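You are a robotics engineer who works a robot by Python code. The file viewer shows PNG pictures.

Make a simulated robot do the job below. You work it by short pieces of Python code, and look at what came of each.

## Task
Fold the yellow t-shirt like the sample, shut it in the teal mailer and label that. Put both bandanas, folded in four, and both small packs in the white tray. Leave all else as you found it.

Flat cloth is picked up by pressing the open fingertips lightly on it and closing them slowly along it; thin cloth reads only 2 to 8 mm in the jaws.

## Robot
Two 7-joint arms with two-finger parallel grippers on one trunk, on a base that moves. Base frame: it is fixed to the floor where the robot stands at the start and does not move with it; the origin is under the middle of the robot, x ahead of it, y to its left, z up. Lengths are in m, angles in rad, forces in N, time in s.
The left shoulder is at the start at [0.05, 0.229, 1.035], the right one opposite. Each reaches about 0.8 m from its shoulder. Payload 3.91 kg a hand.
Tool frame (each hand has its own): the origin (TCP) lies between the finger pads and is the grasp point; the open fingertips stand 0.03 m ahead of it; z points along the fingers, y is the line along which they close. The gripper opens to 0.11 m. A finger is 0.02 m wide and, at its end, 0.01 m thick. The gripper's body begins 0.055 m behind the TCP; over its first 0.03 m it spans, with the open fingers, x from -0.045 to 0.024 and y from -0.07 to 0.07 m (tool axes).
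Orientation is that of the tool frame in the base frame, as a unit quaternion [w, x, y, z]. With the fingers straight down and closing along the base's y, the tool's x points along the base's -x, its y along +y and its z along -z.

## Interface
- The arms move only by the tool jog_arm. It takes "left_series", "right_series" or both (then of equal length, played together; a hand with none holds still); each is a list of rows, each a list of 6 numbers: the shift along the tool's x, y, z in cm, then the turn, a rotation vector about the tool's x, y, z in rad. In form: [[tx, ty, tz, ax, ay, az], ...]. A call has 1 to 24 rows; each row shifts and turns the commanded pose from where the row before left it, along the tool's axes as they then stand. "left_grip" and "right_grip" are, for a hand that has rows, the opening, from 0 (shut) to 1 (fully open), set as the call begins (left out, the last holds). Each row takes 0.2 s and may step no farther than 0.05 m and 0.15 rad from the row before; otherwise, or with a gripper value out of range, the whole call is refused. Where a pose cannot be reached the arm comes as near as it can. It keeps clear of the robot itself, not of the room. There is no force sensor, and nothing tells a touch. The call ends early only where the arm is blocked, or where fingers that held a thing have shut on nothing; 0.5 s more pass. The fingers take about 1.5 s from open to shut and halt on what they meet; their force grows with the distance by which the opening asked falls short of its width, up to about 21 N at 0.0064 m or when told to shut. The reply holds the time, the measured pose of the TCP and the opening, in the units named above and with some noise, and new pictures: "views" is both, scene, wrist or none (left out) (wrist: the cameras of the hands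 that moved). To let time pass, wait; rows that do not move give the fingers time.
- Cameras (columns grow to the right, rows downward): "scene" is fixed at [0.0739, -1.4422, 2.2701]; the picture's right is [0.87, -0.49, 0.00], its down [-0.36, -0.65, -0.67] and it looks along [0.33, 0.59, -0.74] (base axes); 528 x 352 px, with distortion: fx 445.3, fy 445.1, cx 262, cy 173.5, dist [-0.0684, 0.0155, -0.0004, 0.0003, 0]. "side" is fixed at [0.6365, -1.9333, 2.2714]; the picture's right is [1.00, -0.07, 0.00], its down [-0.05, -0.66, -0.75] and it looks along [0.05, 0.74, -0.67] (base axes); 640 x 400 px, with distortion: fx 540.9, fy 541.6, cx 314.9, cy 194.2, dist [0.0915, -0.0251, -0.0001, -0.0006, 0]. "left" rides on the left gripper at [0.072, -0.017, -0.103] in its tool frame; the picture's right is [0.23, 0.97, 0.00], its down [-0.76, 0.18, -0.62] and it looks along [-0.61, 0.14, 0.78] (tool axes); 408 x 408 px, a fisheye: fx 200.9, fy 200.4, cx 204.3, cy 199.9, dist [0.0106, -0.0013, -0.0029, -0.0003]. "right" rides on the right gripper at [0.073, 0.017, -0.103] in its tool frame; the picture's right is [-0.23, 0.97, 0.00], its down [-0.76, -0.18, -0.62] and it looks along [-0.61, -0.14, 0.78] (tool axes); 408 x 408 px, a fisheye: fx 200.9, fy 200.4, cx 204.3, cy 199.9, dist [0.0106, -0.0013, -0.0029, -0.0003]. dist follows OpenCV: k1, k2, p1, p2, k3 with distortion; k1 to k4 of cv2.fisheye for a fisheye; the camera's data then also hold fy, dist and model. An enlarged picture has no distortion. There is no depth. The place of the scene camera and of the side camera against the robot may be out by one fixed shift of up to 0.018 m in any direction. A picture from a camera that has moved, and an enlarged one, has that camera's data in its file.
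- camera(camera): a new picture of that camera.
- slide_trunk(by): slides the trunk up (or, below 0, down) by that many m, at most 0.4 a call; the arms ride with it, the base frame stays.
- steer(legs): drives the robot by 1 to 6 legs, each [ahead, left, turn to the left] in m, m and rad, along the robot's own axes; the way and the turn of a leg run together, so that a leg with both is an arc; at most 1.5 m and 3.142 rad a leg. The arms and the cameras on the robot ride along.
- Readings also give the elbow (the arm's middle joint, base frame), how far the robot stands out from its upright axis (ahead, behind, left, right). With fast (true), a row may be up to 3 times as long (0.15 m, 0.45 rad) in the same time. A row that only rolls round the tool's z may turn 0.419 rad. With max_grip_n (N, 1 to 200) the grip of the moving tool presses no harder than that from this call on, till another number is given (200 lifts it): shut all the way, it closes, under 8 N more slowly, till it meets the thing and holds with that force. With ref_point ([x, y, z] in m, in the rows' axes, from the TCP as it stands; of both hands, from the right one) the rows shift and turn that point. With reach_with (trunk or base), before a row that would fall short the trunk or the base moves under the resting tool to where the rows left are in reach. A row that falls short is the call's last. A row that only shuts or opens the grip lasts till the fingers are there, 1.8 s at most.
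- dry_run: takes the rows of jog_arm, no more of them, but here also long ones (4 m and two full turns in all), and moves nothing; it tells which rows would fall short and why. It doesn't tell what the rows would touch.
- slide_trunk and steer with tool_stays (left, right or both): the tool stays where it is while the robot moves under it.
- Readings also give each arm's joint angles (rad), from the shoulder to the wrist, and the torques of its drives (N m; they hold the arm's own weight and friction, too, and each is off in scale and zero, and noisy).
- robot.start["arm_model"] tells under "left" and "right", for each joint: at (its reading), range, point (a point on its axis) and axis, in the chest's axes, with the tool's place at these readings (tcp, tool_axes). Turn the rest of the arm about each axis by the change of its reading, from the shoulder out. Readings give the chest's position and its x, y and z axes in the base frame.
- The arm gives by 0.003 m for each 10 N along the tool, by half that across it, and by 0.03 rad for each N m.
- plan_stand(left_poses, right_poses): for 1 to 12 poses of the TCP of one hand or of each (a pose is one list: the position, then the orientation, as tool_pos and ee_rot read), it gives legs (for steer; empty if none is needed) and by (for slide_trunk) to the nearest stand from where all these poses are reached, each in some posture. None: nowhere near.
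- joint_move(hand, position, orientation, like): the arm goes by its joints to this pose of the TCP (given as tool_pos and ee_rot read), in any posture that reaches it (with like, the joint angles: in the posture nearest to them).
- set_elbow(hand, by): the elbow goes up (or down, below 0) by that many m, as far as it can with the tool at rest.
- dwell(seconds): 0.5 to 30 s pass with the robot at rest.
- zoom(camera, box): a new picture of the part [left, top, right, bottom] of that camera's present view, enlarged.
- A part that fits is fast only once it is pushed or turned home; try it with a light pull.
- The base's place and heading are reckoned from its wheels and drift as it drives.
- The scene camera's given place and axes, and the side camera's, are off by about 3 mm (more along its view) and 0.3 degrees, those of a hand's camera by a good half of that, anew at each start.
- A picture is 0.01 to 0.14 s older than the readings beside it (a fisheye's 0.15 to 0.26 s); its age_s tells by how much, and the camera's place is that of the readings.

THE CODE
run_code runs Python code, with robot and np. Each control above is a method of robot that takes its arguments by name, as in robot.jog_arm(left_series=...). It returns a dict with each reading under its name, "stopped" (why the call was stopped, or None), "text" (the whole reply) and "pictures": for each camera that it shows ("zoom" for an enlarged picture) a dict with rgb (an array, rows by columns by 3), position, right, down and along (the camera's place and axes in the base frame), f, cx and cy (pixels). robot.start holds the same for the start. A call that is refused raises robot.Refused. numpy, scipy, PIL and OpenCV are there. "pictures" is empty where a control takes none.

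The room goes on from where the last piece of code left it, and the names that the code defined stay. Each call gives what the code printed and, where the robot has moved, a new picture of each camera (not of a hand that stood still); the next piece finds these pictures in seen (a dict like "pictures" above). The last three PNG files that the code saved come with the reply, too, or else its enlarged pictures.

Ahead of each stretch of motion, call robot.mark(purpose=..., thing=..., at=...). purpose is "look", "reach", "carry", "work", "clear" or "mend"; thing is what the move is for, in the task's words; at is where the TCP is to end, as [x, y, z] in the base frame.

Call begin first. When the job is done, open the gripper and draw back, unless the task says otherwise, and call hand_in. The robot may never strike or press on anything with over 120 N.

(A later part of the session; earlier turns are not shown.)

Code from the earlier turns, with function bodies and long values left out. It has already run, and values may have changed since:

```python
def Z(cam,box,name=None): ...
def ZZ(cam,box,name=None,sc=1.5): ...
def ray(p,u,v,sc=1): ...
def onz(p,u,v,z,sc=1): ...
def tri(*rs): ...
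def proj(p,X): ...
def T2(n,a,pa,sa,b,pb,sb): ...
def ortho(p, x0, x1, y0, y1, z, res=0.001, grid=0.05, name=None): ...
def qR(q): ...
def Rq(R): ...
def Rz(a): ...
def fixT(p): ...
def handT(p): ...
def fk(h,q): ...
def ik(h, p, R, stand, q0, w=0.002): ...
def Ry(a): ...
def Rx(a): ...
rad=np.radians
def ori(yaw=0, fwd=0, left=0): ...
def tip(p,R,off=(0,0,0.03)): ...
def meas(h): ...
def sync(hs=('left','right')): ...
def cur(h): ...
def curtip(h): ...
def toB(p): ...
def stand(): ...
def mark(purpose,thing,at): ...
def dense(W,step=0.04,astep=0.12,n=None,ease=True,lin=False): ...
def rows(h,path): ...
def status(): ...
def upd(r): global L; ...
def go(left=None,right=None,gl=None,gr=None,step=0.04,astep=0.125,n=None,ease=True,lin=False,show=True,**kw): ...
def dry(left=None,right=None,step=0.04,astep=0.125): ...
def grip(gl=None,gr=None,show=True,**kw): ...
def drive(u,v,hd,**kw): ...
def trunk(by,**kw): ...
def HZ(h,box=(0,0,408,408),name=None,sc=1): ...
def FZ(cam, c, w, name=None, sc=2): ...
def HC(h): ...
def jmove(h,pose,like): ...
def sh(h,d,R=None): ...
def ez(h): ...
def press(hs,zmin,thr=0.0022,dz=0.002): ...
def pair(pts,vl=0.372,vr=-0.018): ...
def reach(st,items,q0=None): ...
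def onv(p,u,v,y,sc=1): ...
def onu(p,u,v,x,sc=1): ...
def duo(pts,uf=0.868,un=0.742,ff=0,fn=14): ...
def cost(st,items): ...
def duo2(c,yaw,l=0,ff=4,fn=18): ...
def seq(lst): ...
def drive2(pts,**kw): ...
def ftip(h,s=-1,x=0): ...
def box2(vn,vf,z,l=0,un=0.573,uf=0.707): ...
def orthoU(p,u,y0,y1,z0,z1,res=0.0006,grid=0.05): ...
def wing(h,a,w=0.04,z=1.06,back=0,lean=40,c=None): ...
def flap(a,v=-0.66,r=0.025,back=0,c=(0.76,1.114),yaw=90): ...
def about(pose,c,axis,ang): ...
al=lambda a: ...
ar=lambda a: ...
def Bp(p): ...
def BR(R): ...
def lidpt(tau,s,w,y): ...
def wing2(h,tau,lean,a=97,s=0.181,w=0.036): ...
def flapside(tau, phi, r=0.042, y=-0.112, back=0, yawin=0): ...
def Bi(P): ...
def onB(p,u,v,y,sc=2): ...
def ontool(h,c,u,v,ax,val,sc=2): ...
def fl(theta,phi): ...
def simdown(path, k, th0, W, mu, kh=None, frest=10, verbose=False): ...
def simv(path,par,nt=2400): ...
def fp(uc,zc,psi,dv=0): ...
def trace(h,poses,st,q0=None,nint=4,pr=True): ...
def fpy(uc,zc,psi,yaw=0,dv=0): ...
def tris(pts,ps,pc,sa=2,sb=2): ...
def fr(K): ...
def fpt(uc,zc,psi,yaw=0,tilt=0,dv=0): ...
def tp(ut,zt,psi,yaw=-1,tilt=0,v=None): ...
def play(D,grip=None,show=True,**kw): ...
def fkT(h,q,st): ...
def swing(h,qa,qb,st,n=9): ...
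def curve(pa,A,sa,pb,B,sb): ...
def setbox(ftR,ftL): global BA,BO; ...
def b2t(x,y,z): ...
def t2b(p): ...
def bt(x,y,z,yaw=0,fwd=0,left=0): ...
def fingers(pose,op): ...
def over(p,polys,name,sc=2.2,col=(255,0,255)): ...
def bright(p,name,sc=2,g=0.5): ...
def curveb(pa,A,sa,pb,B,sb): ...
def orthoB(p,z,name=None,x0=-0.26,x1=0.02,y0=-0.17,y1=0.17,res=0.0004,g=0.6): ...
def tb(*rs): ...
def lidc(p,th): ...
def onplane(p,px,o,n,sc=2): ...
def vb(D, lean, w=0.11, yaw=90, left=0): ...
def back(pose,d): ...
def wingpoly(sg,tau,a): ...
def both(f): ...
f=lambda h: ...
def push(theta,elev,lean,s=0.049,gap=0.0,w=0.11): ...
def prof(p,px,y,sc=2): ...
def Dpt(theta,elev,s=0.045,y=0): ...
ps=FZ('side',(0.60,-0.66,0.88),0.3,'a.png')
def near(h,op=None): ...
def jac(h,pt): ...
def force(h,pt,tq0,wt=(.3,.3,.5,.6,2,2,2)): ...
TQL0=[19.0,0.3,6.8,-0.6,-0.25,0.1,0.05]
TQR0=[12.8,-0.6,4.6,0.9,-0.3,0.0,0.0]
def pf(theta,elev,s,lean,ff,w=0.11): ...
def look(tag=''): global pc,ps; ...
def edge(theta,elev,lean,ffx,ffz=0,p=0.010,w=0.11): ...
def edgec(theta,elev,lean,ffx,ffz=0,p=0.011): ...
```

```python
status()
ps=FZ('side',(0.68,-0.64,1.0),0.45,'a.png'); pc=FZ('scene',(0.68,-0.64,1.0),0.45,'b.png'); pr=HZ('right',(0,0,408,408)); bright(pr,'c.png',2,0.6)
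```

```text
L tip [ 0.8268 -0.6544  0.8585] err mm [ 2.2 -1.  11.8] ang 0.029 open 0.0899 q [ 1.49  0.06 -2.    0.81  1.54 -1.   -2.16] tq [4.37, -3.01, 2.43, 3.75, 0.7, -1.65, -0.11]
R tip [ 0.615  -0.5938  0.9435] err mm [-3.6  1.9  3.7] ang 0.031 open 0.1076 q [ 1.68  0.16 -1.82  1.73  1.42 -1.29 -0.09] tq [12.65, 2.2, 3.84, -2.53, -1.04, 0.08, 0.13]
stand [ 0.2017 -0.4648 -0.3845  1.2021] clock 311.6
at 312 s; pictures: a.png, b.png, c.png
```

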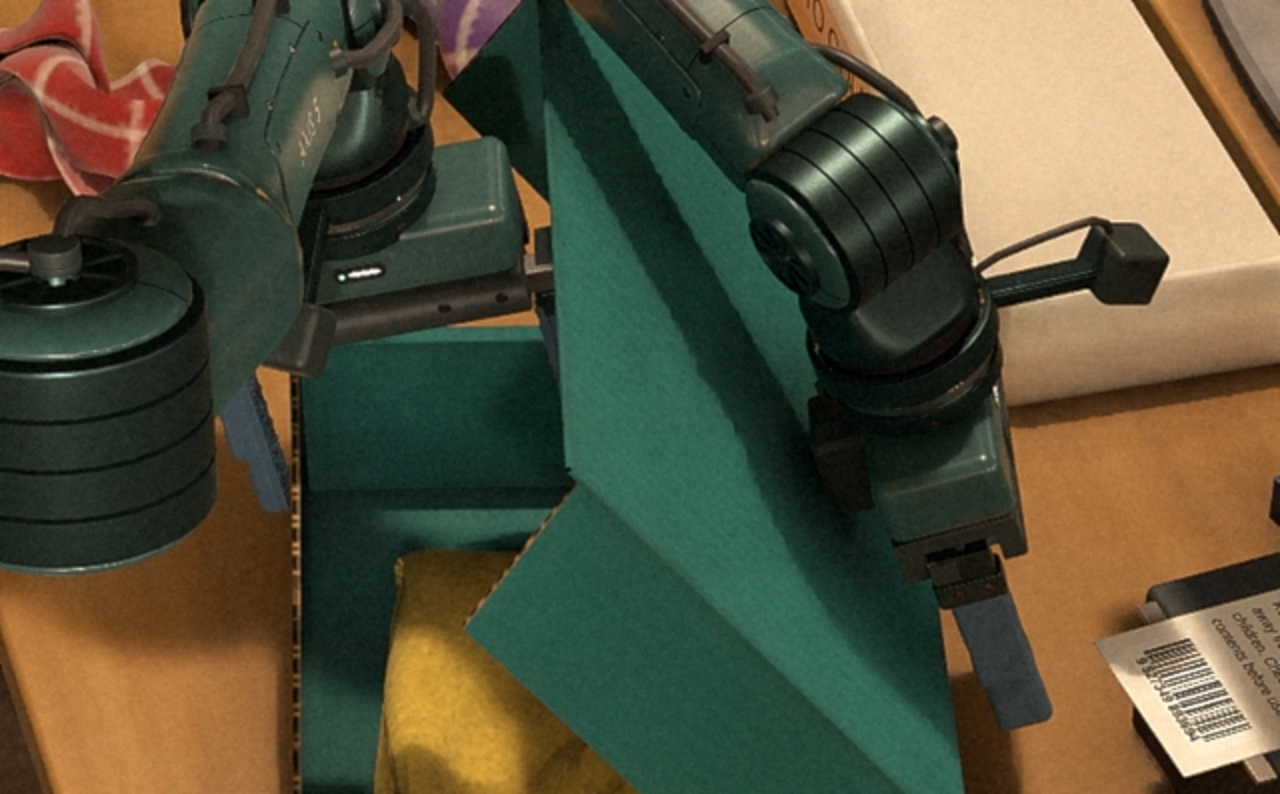

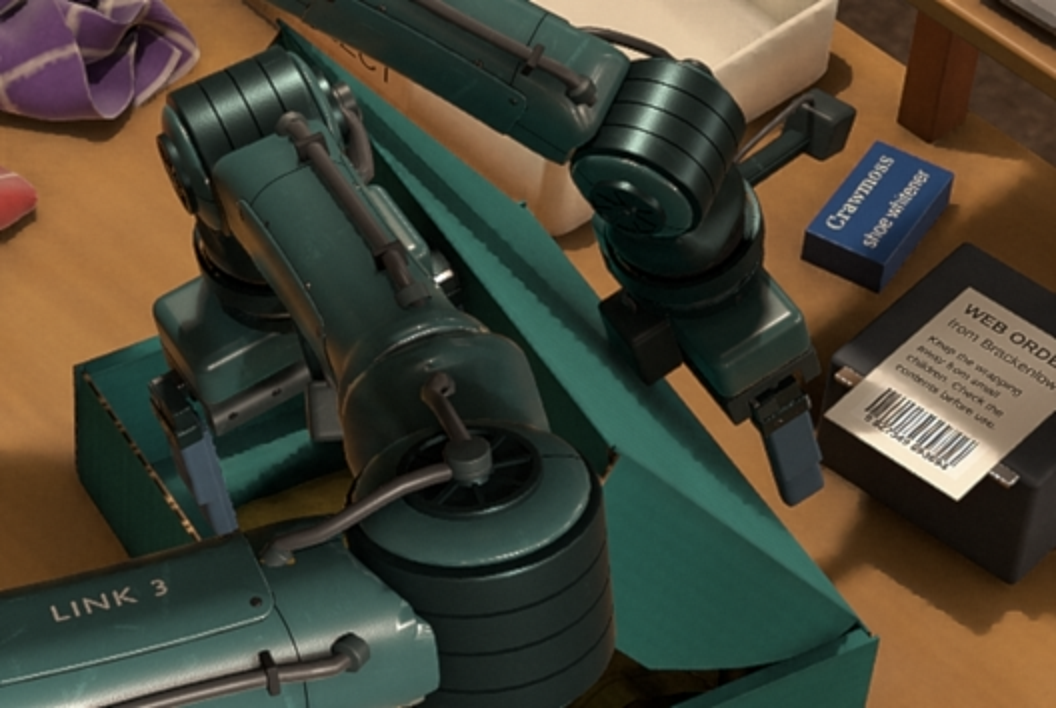

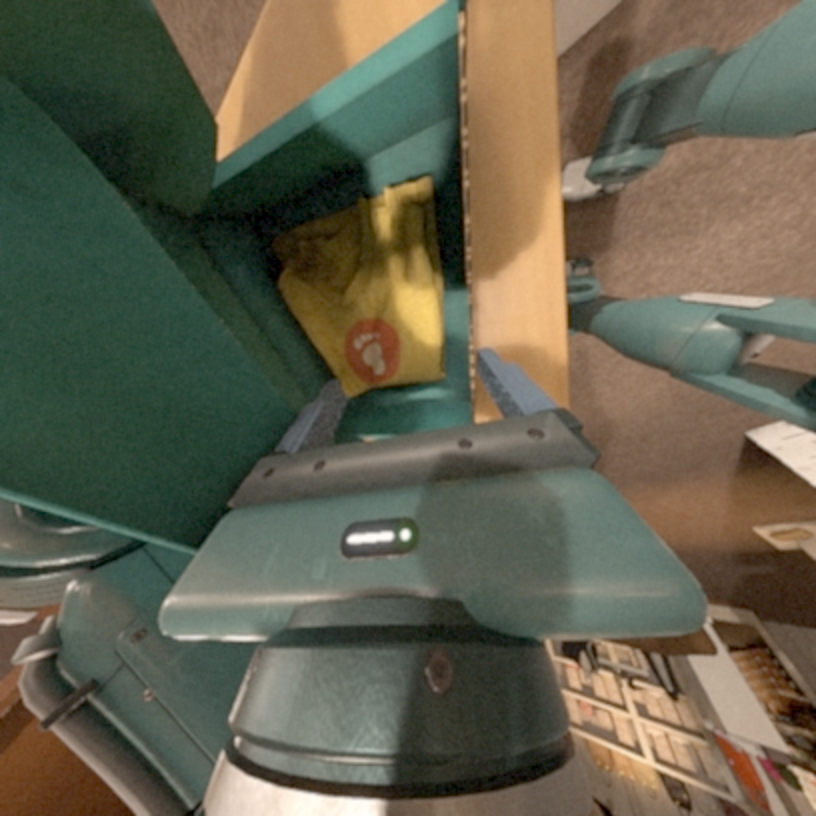

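```python
mark('mend','teal mailer',b2t(-0.27,0,0.96))
go(right=[bt(-0.225,0,0.945,90,11),bt(-0.275,0,0.955,90,12)],gr=0.03,left=[bt(0.0235,0,0.851,-180,20)]*2,step=0.02)
ps=FZ('side',(0.68,-0.64,0.97),0.45,'a.png'); pc=FZ('scene',(0.68,-0.64,0.97),0.45,'b.png'); pr=HZ('right',(0,0,300,300)); bright(pr,'c.png',2,0.6)
print('left',force('left',b2t(0.003,0,0.879),TQL0)[0])
```

```text
L tip [ 0.8247 -0.654   0.8511] err mm [-0.7 -0.6  0.1] ang 0.004 open 0.0899 q [ 1.49  0.07 -2.02  0.87  1.49 -0.97 -2.1 ] tq [18.62, 0.32, 6.47, -0.9, -0.22, -0.01, 0.06]
R tip [ 0.5384 -0.574   0.9561] err mm [ 0.5 -0.4  1.1] ang 0.004 open 0.0298 q [ 1.73  0.18 -1.8   2.01  1.41 -1.35  0.17] tq [11.13, -0.77, 4.9, 0.53, -0.07, -0.12, 0.02]
stand [ 0.2017 -0.4648 -0.3845  1.2012] clock 313.2
left [-0.1  0.5 -0.6]
at 313 s; pictures: scene, right, left, side, a.png, b.png, c.png
```

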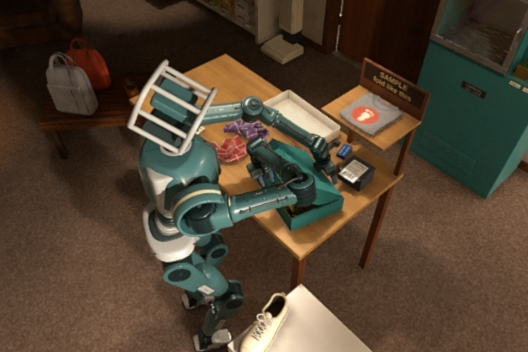

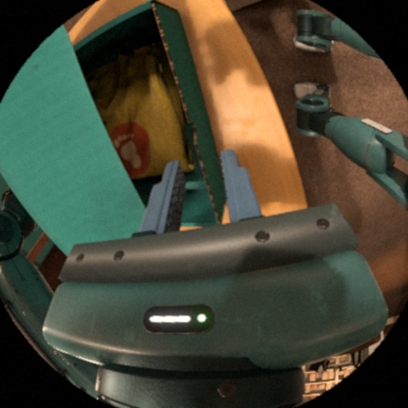

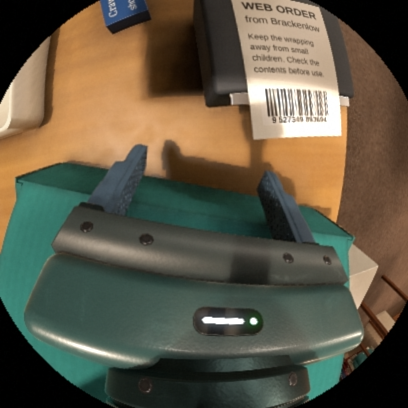

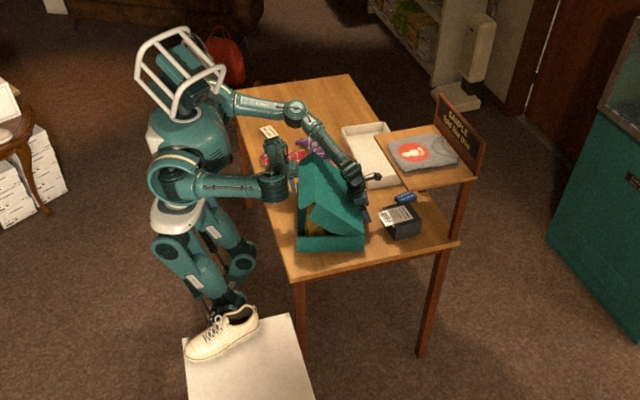

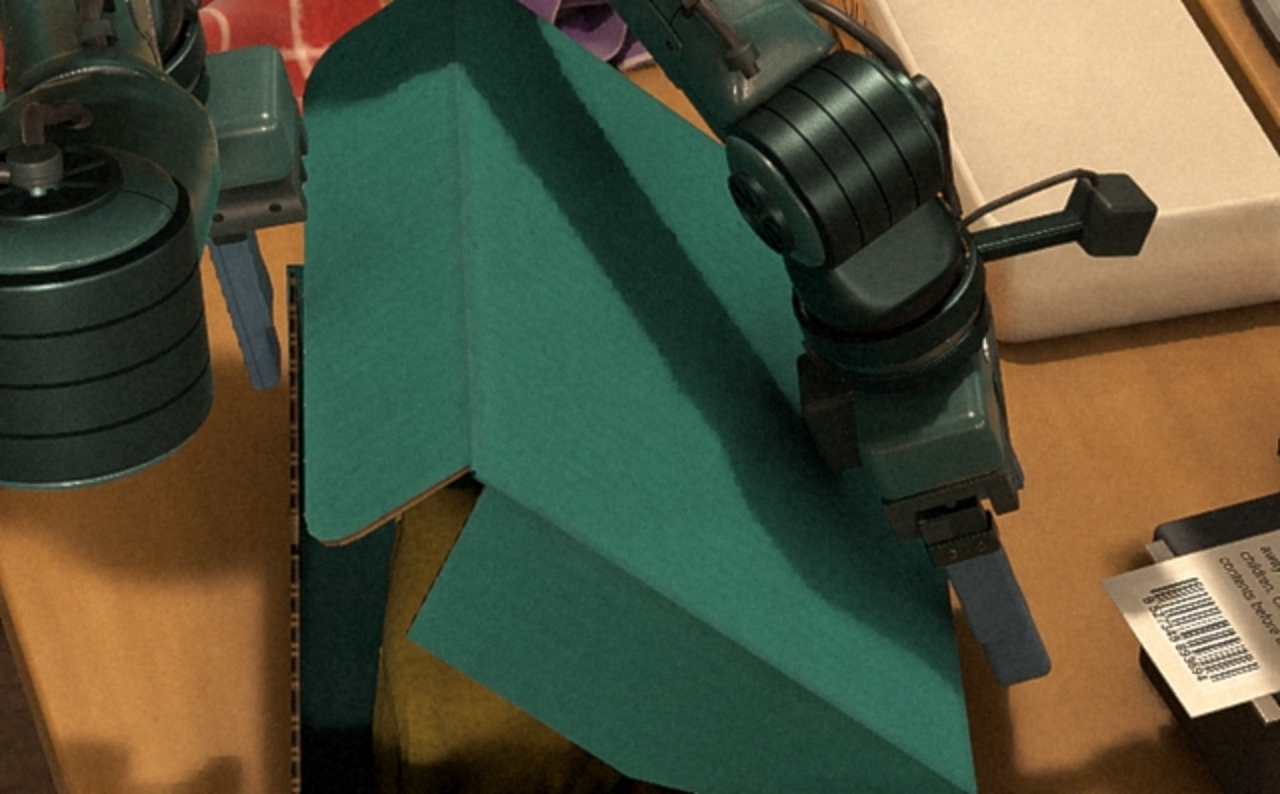

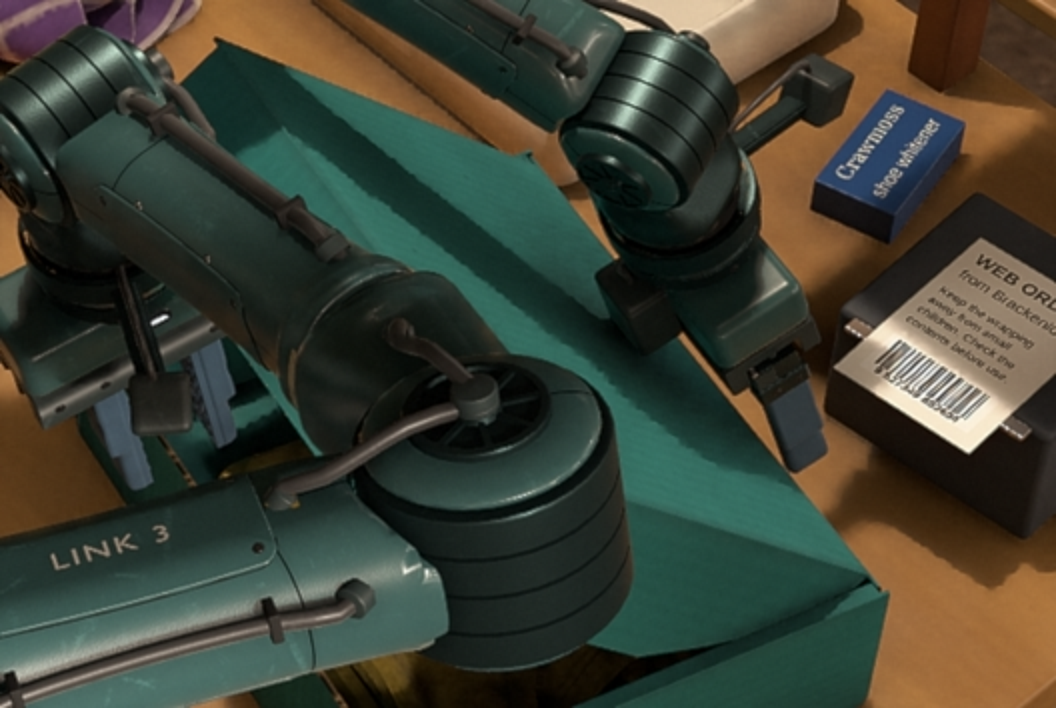

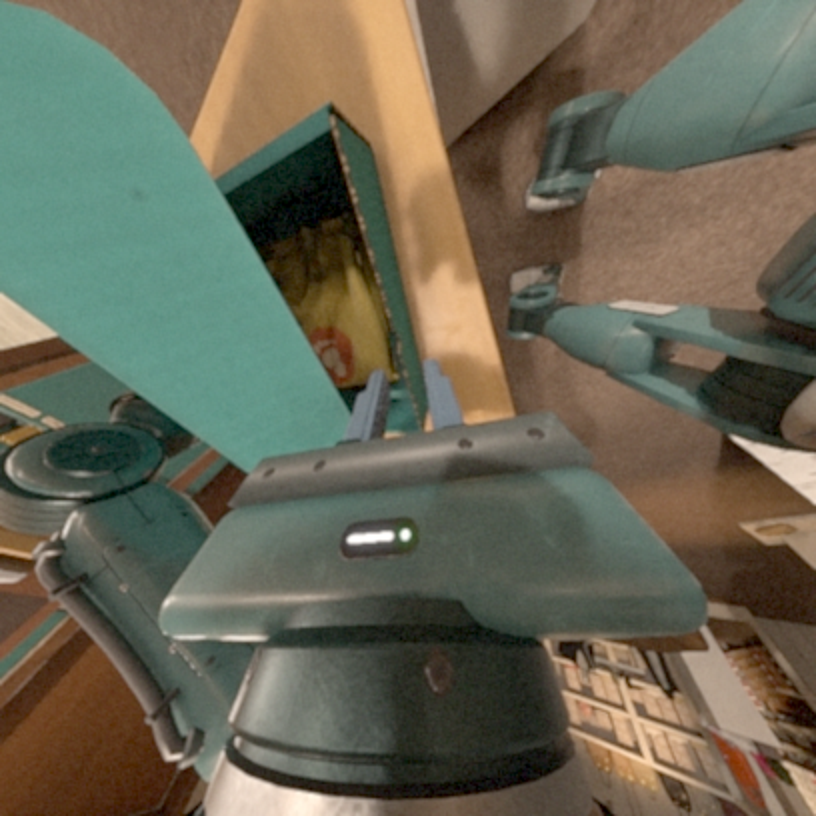

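```python
print('crease',prof(ps,(471,467),-0.131),'tip',prof(ps,(307,520),-0.115),'ftL',t2b(onz(ps,287,265,0.879,2)).round(4),'btR',t2b(onz(pc,888,592,0.879,2)).round(4))
def lidtop(theta,a,dx=-0.003): t=rad(theta); return np.array([-a*np.cos(t)+dx,0,0.881+a*np.sin(t)])
mark('work','teal mailer',b2t(-0.215,0,1.0))
c1=lidtop(40,0.2375); c2=lidtop(31,0.2375); c3=lidtop(22,0.2375)
w=[bt(-0.275,0,1.02,90,14),bt(-0.235,0,1.055,90,16),bt(c1[0]-0.006,0,c1[2]+0.008,90,16),bt(c2[0]-0.004,0,c2[2]-0.003,90,14),bt(c3[0]-0.004,0,c3[2]-0.003,90,12)]
r=dry(right=w)
if 'short' not in r['text']:
    go(right=w[:3],gr=0.012,step=0.03,show=False); go(right=w[3:],step=0.018,show=False)
    go(right=[bt(-0.214,0,0.978,90,11)],gr=0.11,n=5)
    ps=FZ('side',(0.62,-0.64,0.93),0.36,'a.png'); pr=HZ('right',(0,0,408,300),'b.png',2)
```

```text
crease [-0.1815 -0.131   1.0331] tip [-0.2369 -0.115   0.9948] ftL [-0.2499  0.1543  0.879 ] btR [-0.0013 -0.1455  0.879 ]
rows 8 every row is in reach
L tip [ 0.8246 -0.654   0.851 ] err mm [-0.9 -0.6  0. ] ang 0.002 open 0.0899 q [ 1.49  0.07 -2.02  0.87  1.49 -0.97 -2.1 ] tq [18.81, 0.01, 6.61, -1.27, -0.19, 0.1, 0.02]
R tip [ 0.5966 -0.5902  0.9784] err mm [-0.  -0.4  0.5] ang 0.002 open 0.11 q [ 1.73  0.19 -1.75  1.8   1.5  -1.37 -0.07] tq [11.99, -0.52, 5.12, -0.02, -0.09, -0.05, 0.0]
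stand [ 0.2017 -0.4648 -0.3845  1.2011] clock 318.1
at 318 s; pictures: scene, right, side, a.png, b.png
```

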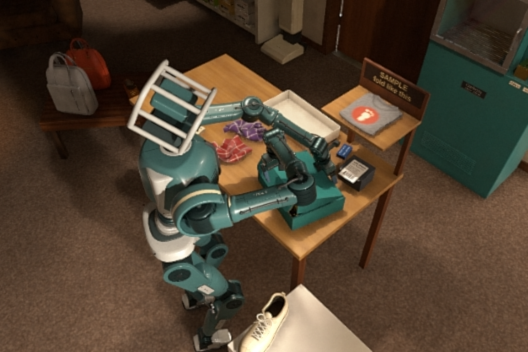

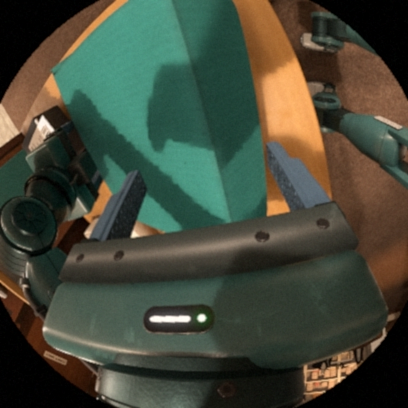

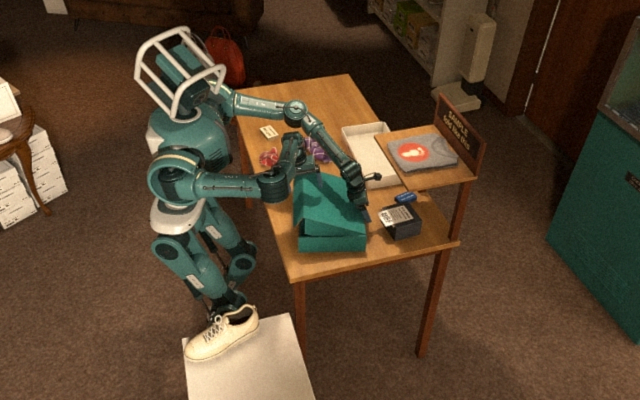

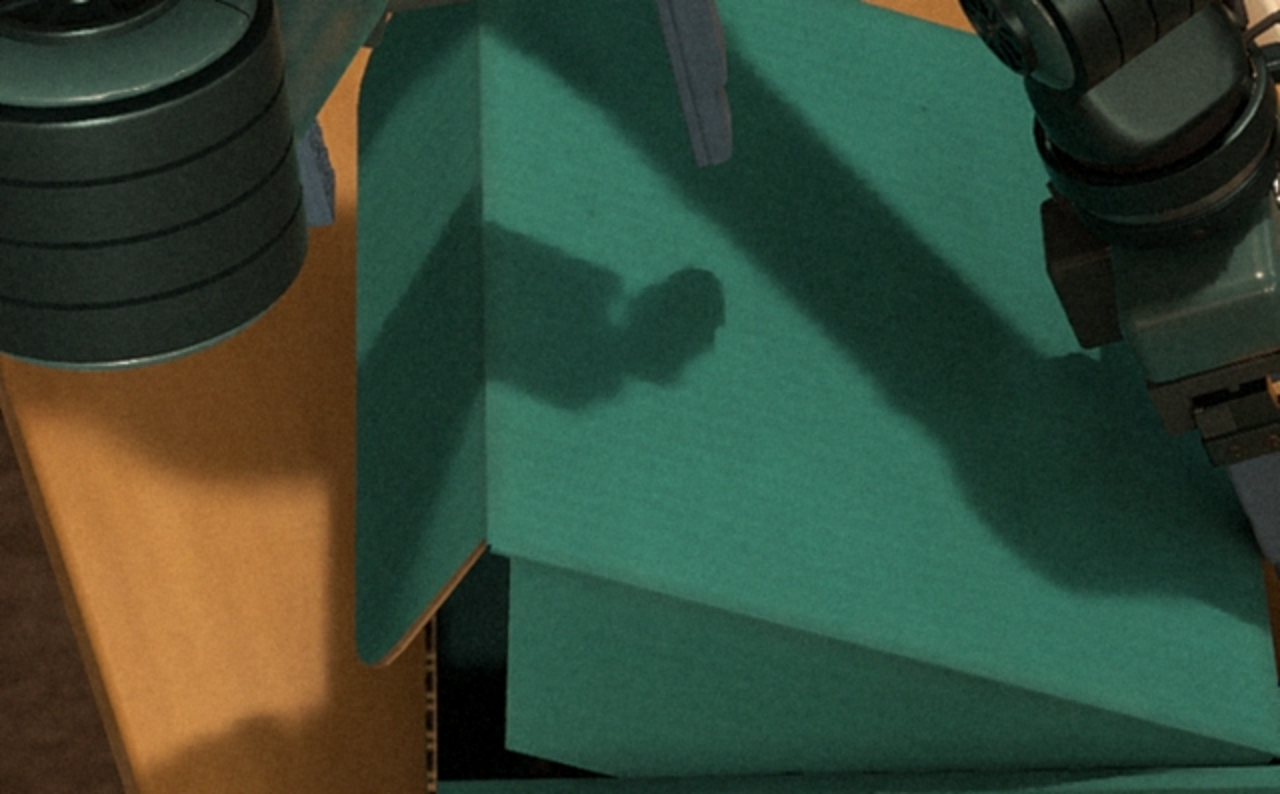

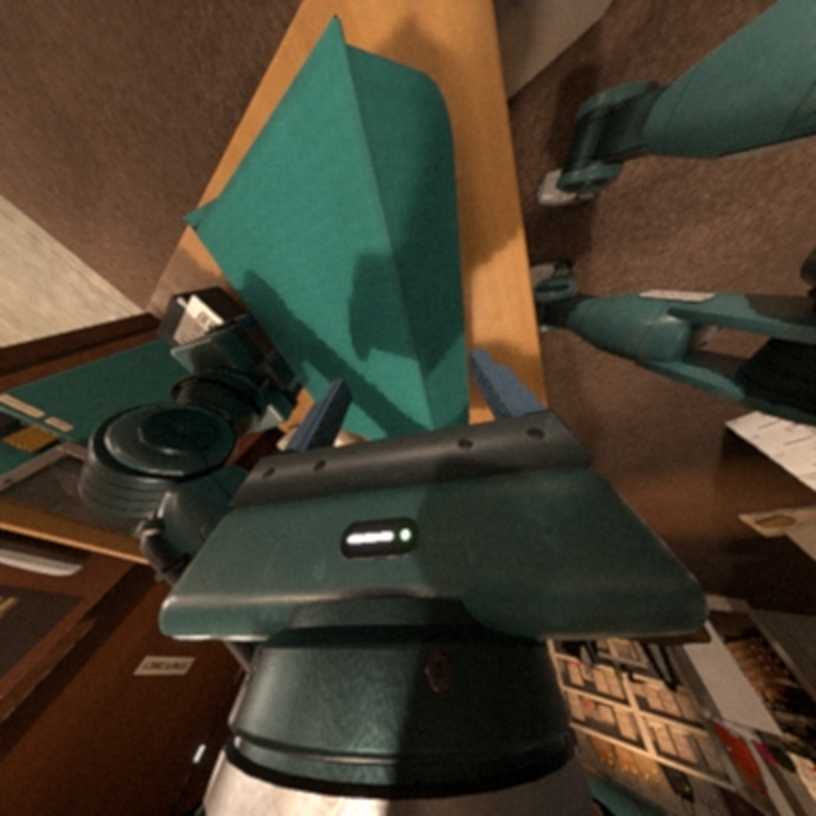

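```python
cr=prof(ps,(489,543),-0.131); print('crease',cr,'tip',prof(ps,(356,640),-0.115),'wall',t2b(onz(ps,431,700,0.879,2)).round(4))
th=np.degrees(np.arcsin((cr[2]-0.8795)/0.2375)); print(th)
go(right=[pf(20,-55,0.047,11,(-0.006,0.002)),pf(20,-68,0.046,11,(0.002,0.001)),pf(20,-87,0.045,10,(0.004,0.0))],step=0.012)
look()
```

```text
crease [-0.2203 -0.131   0.9593] tip [-0.2581 -0.115   0.9066] wall [-0.2378 -0.1114  0.879 ]
19.633358897561187
L tip [ 0.8254 -0.6541  0.8519] err mm [-0.1 -0.7  0.9] ang 0.004 open 0.0899 q [ 1.5   0.07 -2.02  0.87  1.49 -0.97 -2.1 ] tq [16.87, -0.49, 5.96, -0.64, -0.03, -0.05, 0.02]
R tip [ 0.6392 -0.6015  0.9259] err mm [-0.8  0.4  0.5] ang 0.006 open 0.11 q [ 1.63  0.13 -1.82  1.58  1.46 -1.29 -0.21] tq [13.98, -0.6, 4.94, -0.49, -0.71, 0.0, 0.04]
stand [ 0.2017 -0.4648 -0.3845  1.2003] clock 320.2
near/far tips [array([-0.2241, -0.0001,  0.9166]), array([-0.1157,  0.0004,  0.9353])] push [ 2.2 -0.3  1.4] left [-0.3  0.1 -3.5]
at 320 s; pictures: scene, right, side, a.png, b.png
```

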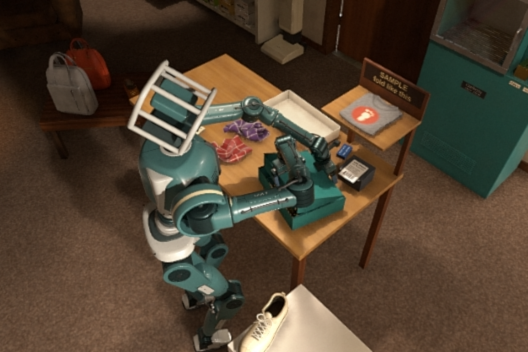

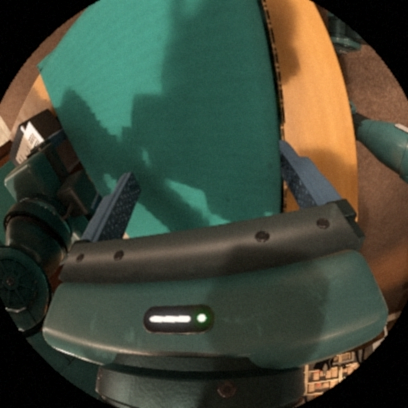

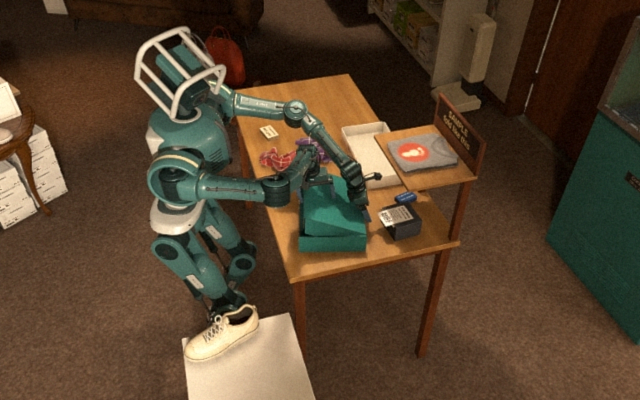

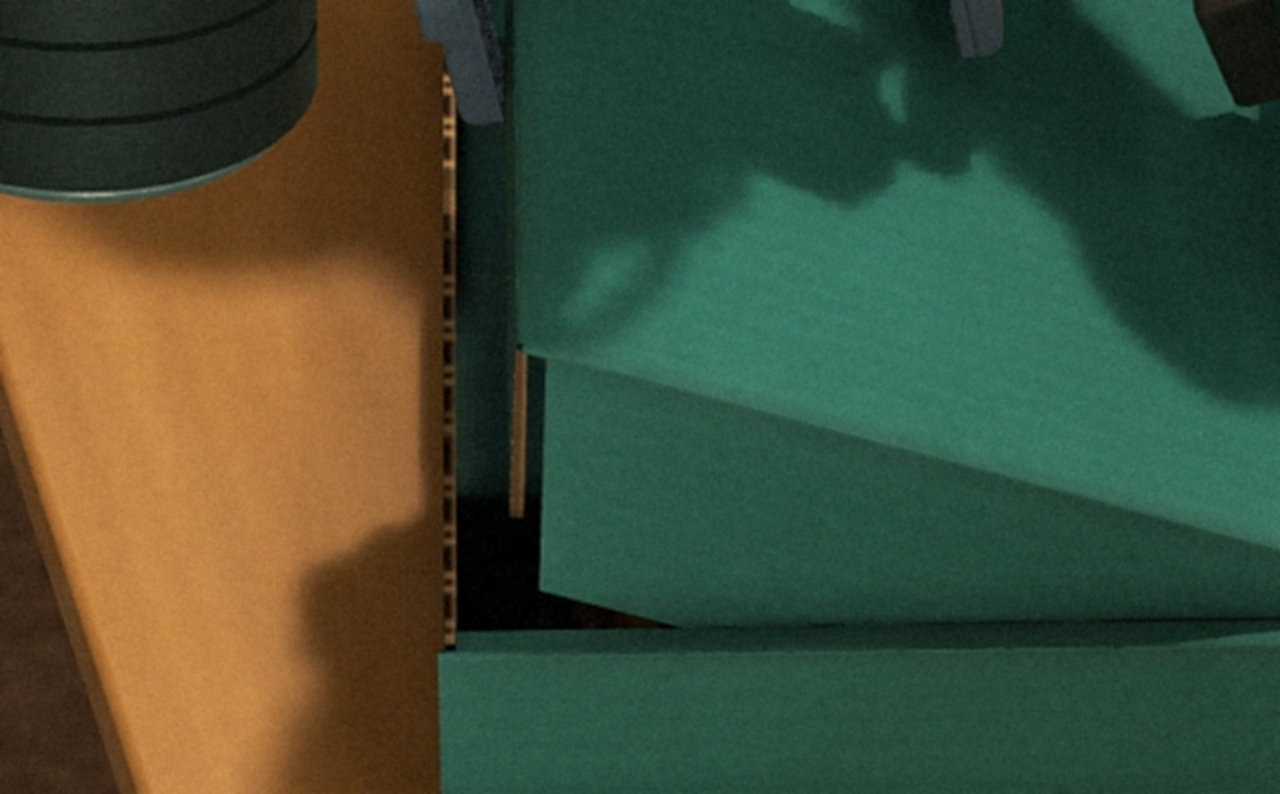

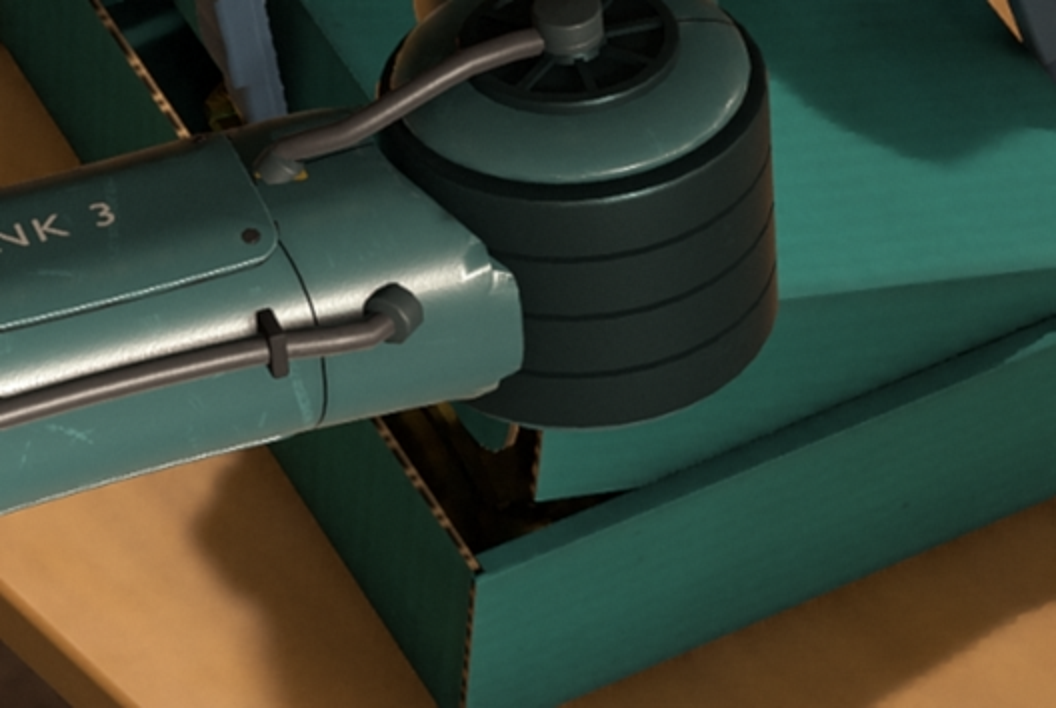

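```python
go(right=[vb((-0.226,0,0.90),9.5),vb((-0.2295,0,0.8845),8.5)],step=0.01)
look()
```

```text
L tip [ 0.825  -0.6539  0.8518] err mm [-0.5 -0.4  0.8] ang 0.004 open 0.0899 q [ 1.5   0.07 -2.02  0.87  1.49 -0.97 -2.1 ] tq [17.2, 0.06, 6.33, -0.07, 0.04, -0.19, -0.05]
R tip [ 0.6343 -0.6001  0.8958] err mm [-0.3  0.3  3.1] ang 0.017 open 0.11 q [ 1.58  0.12 -1.86  1.57  1.41 -1.25 -0.19] tq [11.38, -0.09, 3.34, 0.35, -0.06, 0.17, 0.11]
stand [ 0.2017 -0.4648 -0.3845  1.2003] clock 321.6
near/far tips [array([-0.2292,  0.0002,  0.8867]), array([-0.1207,  0.0003,  0.9049])] push [-0.6  0.7 -4. ] left [-1.8  0.4 -1.9]
at 322 s; pictures: scene, right, side, a.png, b.png
```

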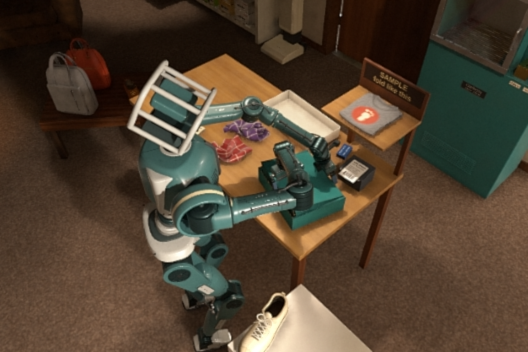

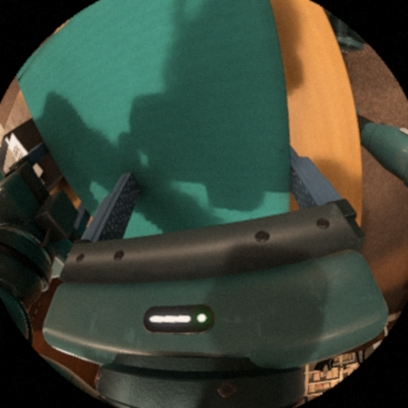

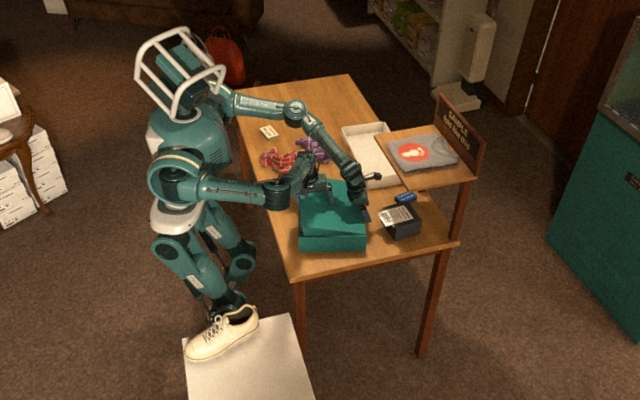

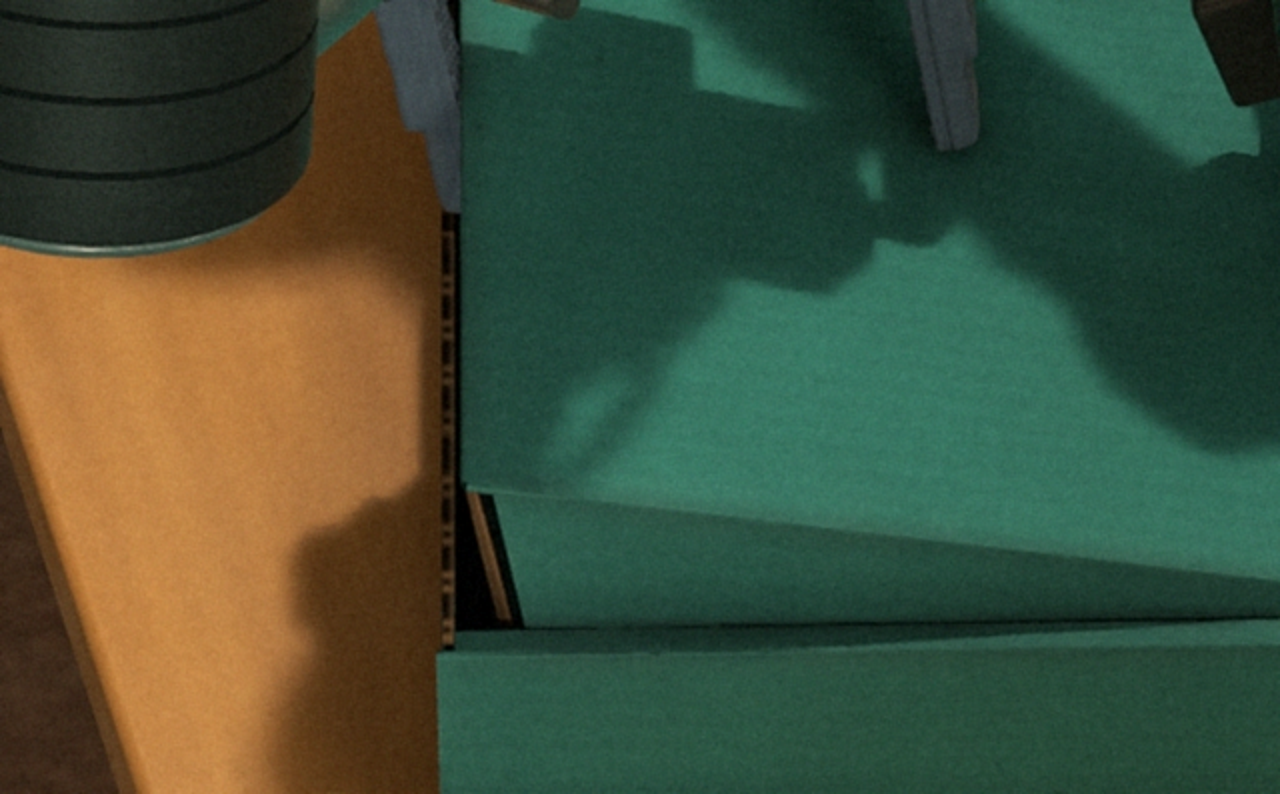

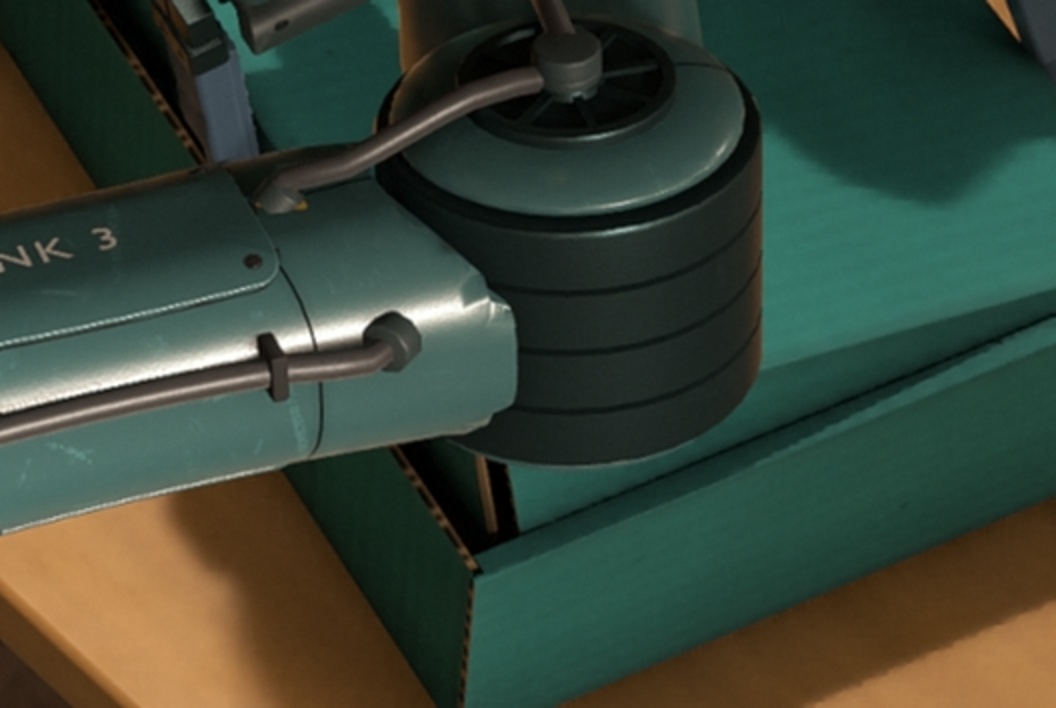

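```python
import inspect
print(status())
```

```text
L tip [ 0.825  -0.6539  0.8518] err mm [-0.5 -0.4  0.8] ang 0.004 open 0.0899 q [ 1.5   0.07 -2.02  0.87  1.49 -0.97 -2.1 ] tq [17.2, 0.06, 6.33, -0.07, 0.04, -0.19, -0.05]
R tip [ 0.6343 -0.6001  0.8958] err mm [-0.3  0.3  3.1] ang 0.017 open 0.11 q [ 1.58  0.12 -1.86  1.57  1.41 -1.25 -0.19] tq [11.38, -0.09, 3.34, 0.35, -0.06, 0.17, 0.11]
stand [ 0.2017 -0.4648 -0.3845  1.2003] clock 321.6
None
at 322 s; pictures: none, as the robot has not moved
```

```python
look()
p=HZ('right',name='c.png',sc=1.5)
```

```text
near/far tips [array([-0.2292,  0.0002,  0.8867]), array([-0.1207,  0.0003,  0.9049])] push [-0.6  0.7 -4. ] left [-1.8  0.4 -1.9]
at 322 s; pictures: a.png, b.png, c.png
```

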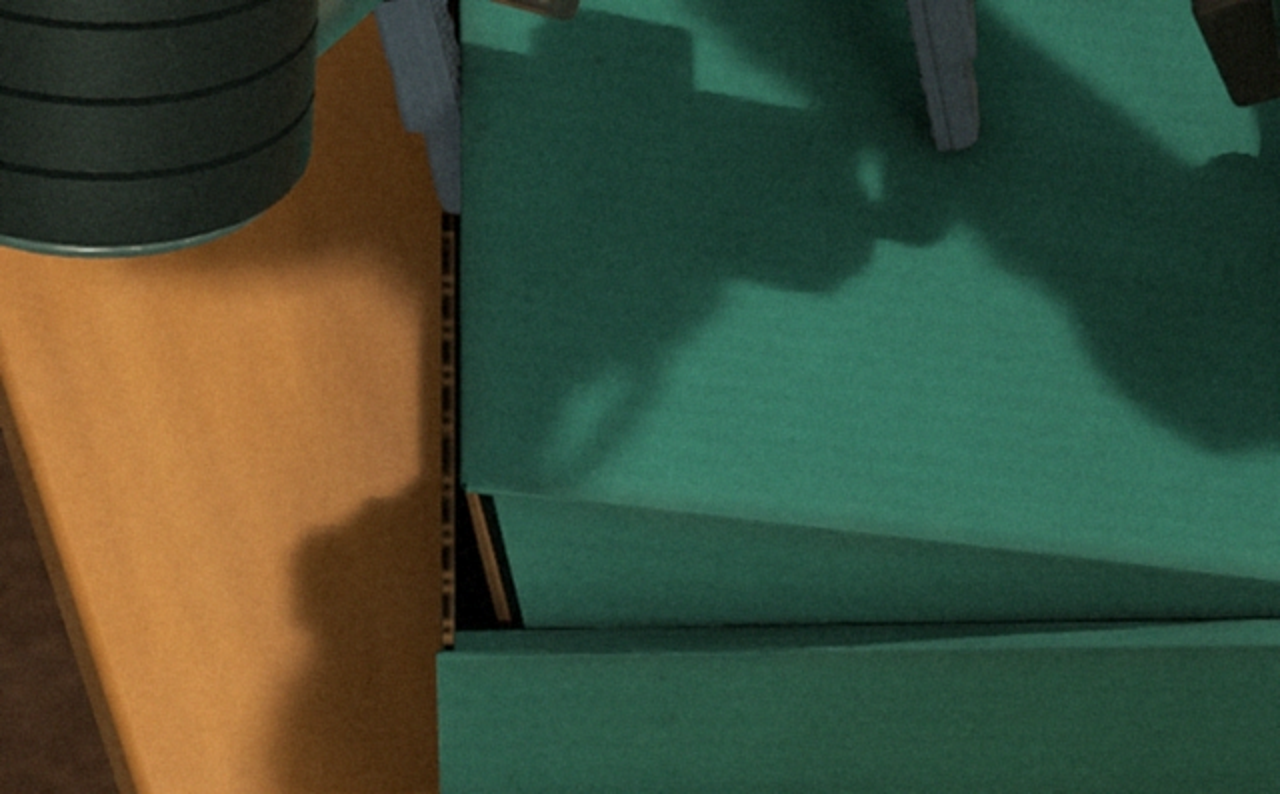

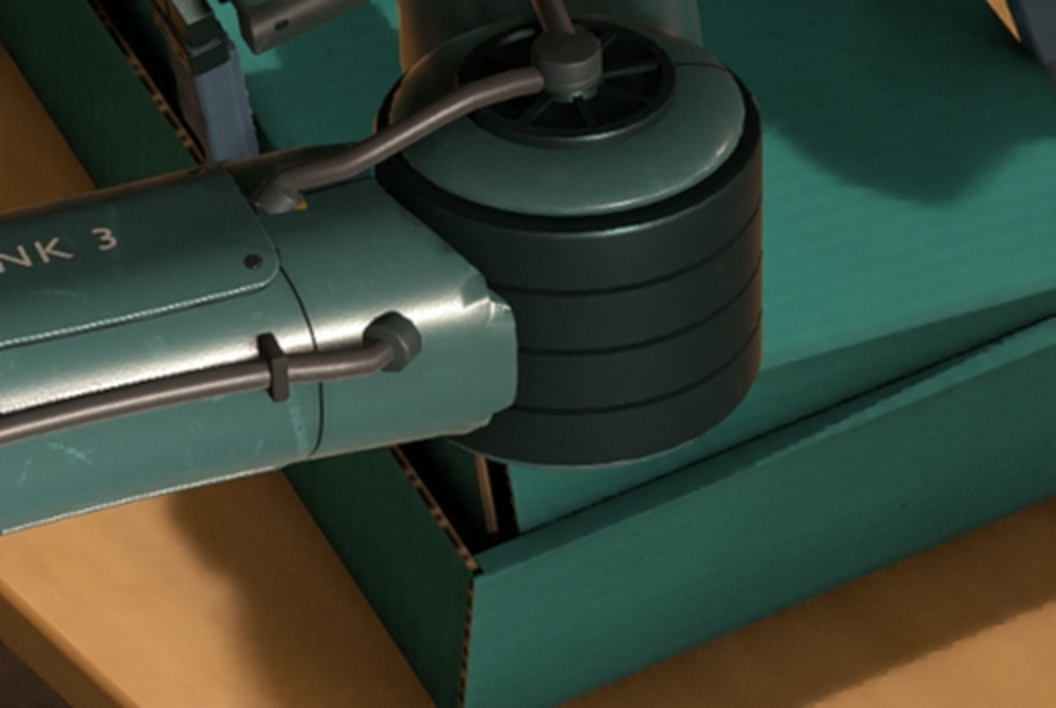

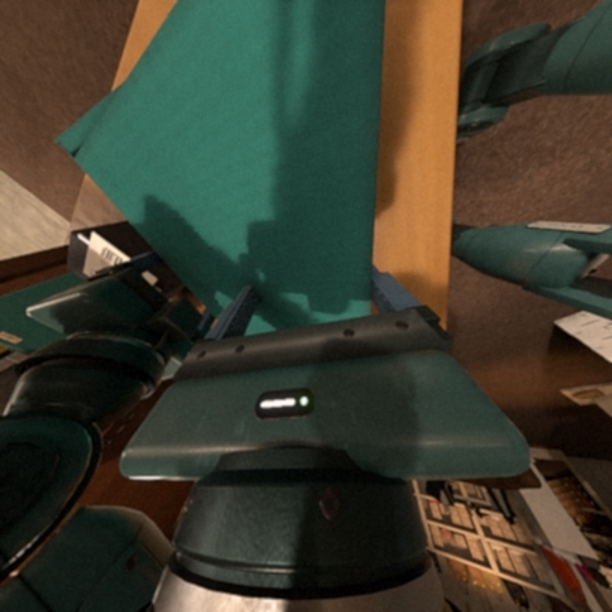

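```python
def fb(xf,zf,lean): return vb((xf-0.11*np.cos(rad(lean)),0,zf-0.11*np.sin(rad(lean))),lean)
W=[fb(-0.131,0.911,9),fb(-0.17,0.923,5),fb(-0.203,0.924,0),fb(-0.206,0.905,0),fb(-0.208,0.888,0)]
r=dry(right=W)
if 'short' not in r['text']:
    mark('work','lid of the teal mailer',W[-1][0])
    go(right=W,step=0.015)
    print(near('right'),force('right',b2t(*near('right')[1]),TQR0))
    look()
```

```text
rows 5 every row is in reach
L tip [ 0.8249 -0.6541  0.8512] err mm [-0.6 -0.7  0.2] ang 0.002 open 0.0899 q [ 1.5   0.07 -2.02  0.88  1.49 -0.98 -2.1 ] tq [18.63, -0.13, 6.75, -1.47, -0.22, 0.12, 0.04]
R tip [ 0.5496 -0.5768  0.8891] err mm [0.1 0.  1.1] ang 0.006 open 0.11 q [ 1.56  0.17 -1.85  1.78  1.5  -1.3  -0.06] tq [11.06, -1.8, 4.37, 1.36, 0.23, 0.09, 0.06]
stand [ 0.2017 -0.4648 -0.3845  1.1989] clock 324.2
[array([-0.3178,  0.0003,  0.8889]), array([-0.2078, -0.0001,  0.8893])] (array([-2. ,  0.6, -1.6]), array([-0.52, -0.53,  0.28, -0.31,  0.02, -0.01,  0.09]))
near/far tips [array([-0.3178,  0.0003,  0.8889]), array([-0.2078, -0.0001,  0.8893])] push [-2.6  0.7 -1.2] left [ 0.7  0.1 -0.6]
at 324 s; pictures: scene, right, side, a.png, b.png
```

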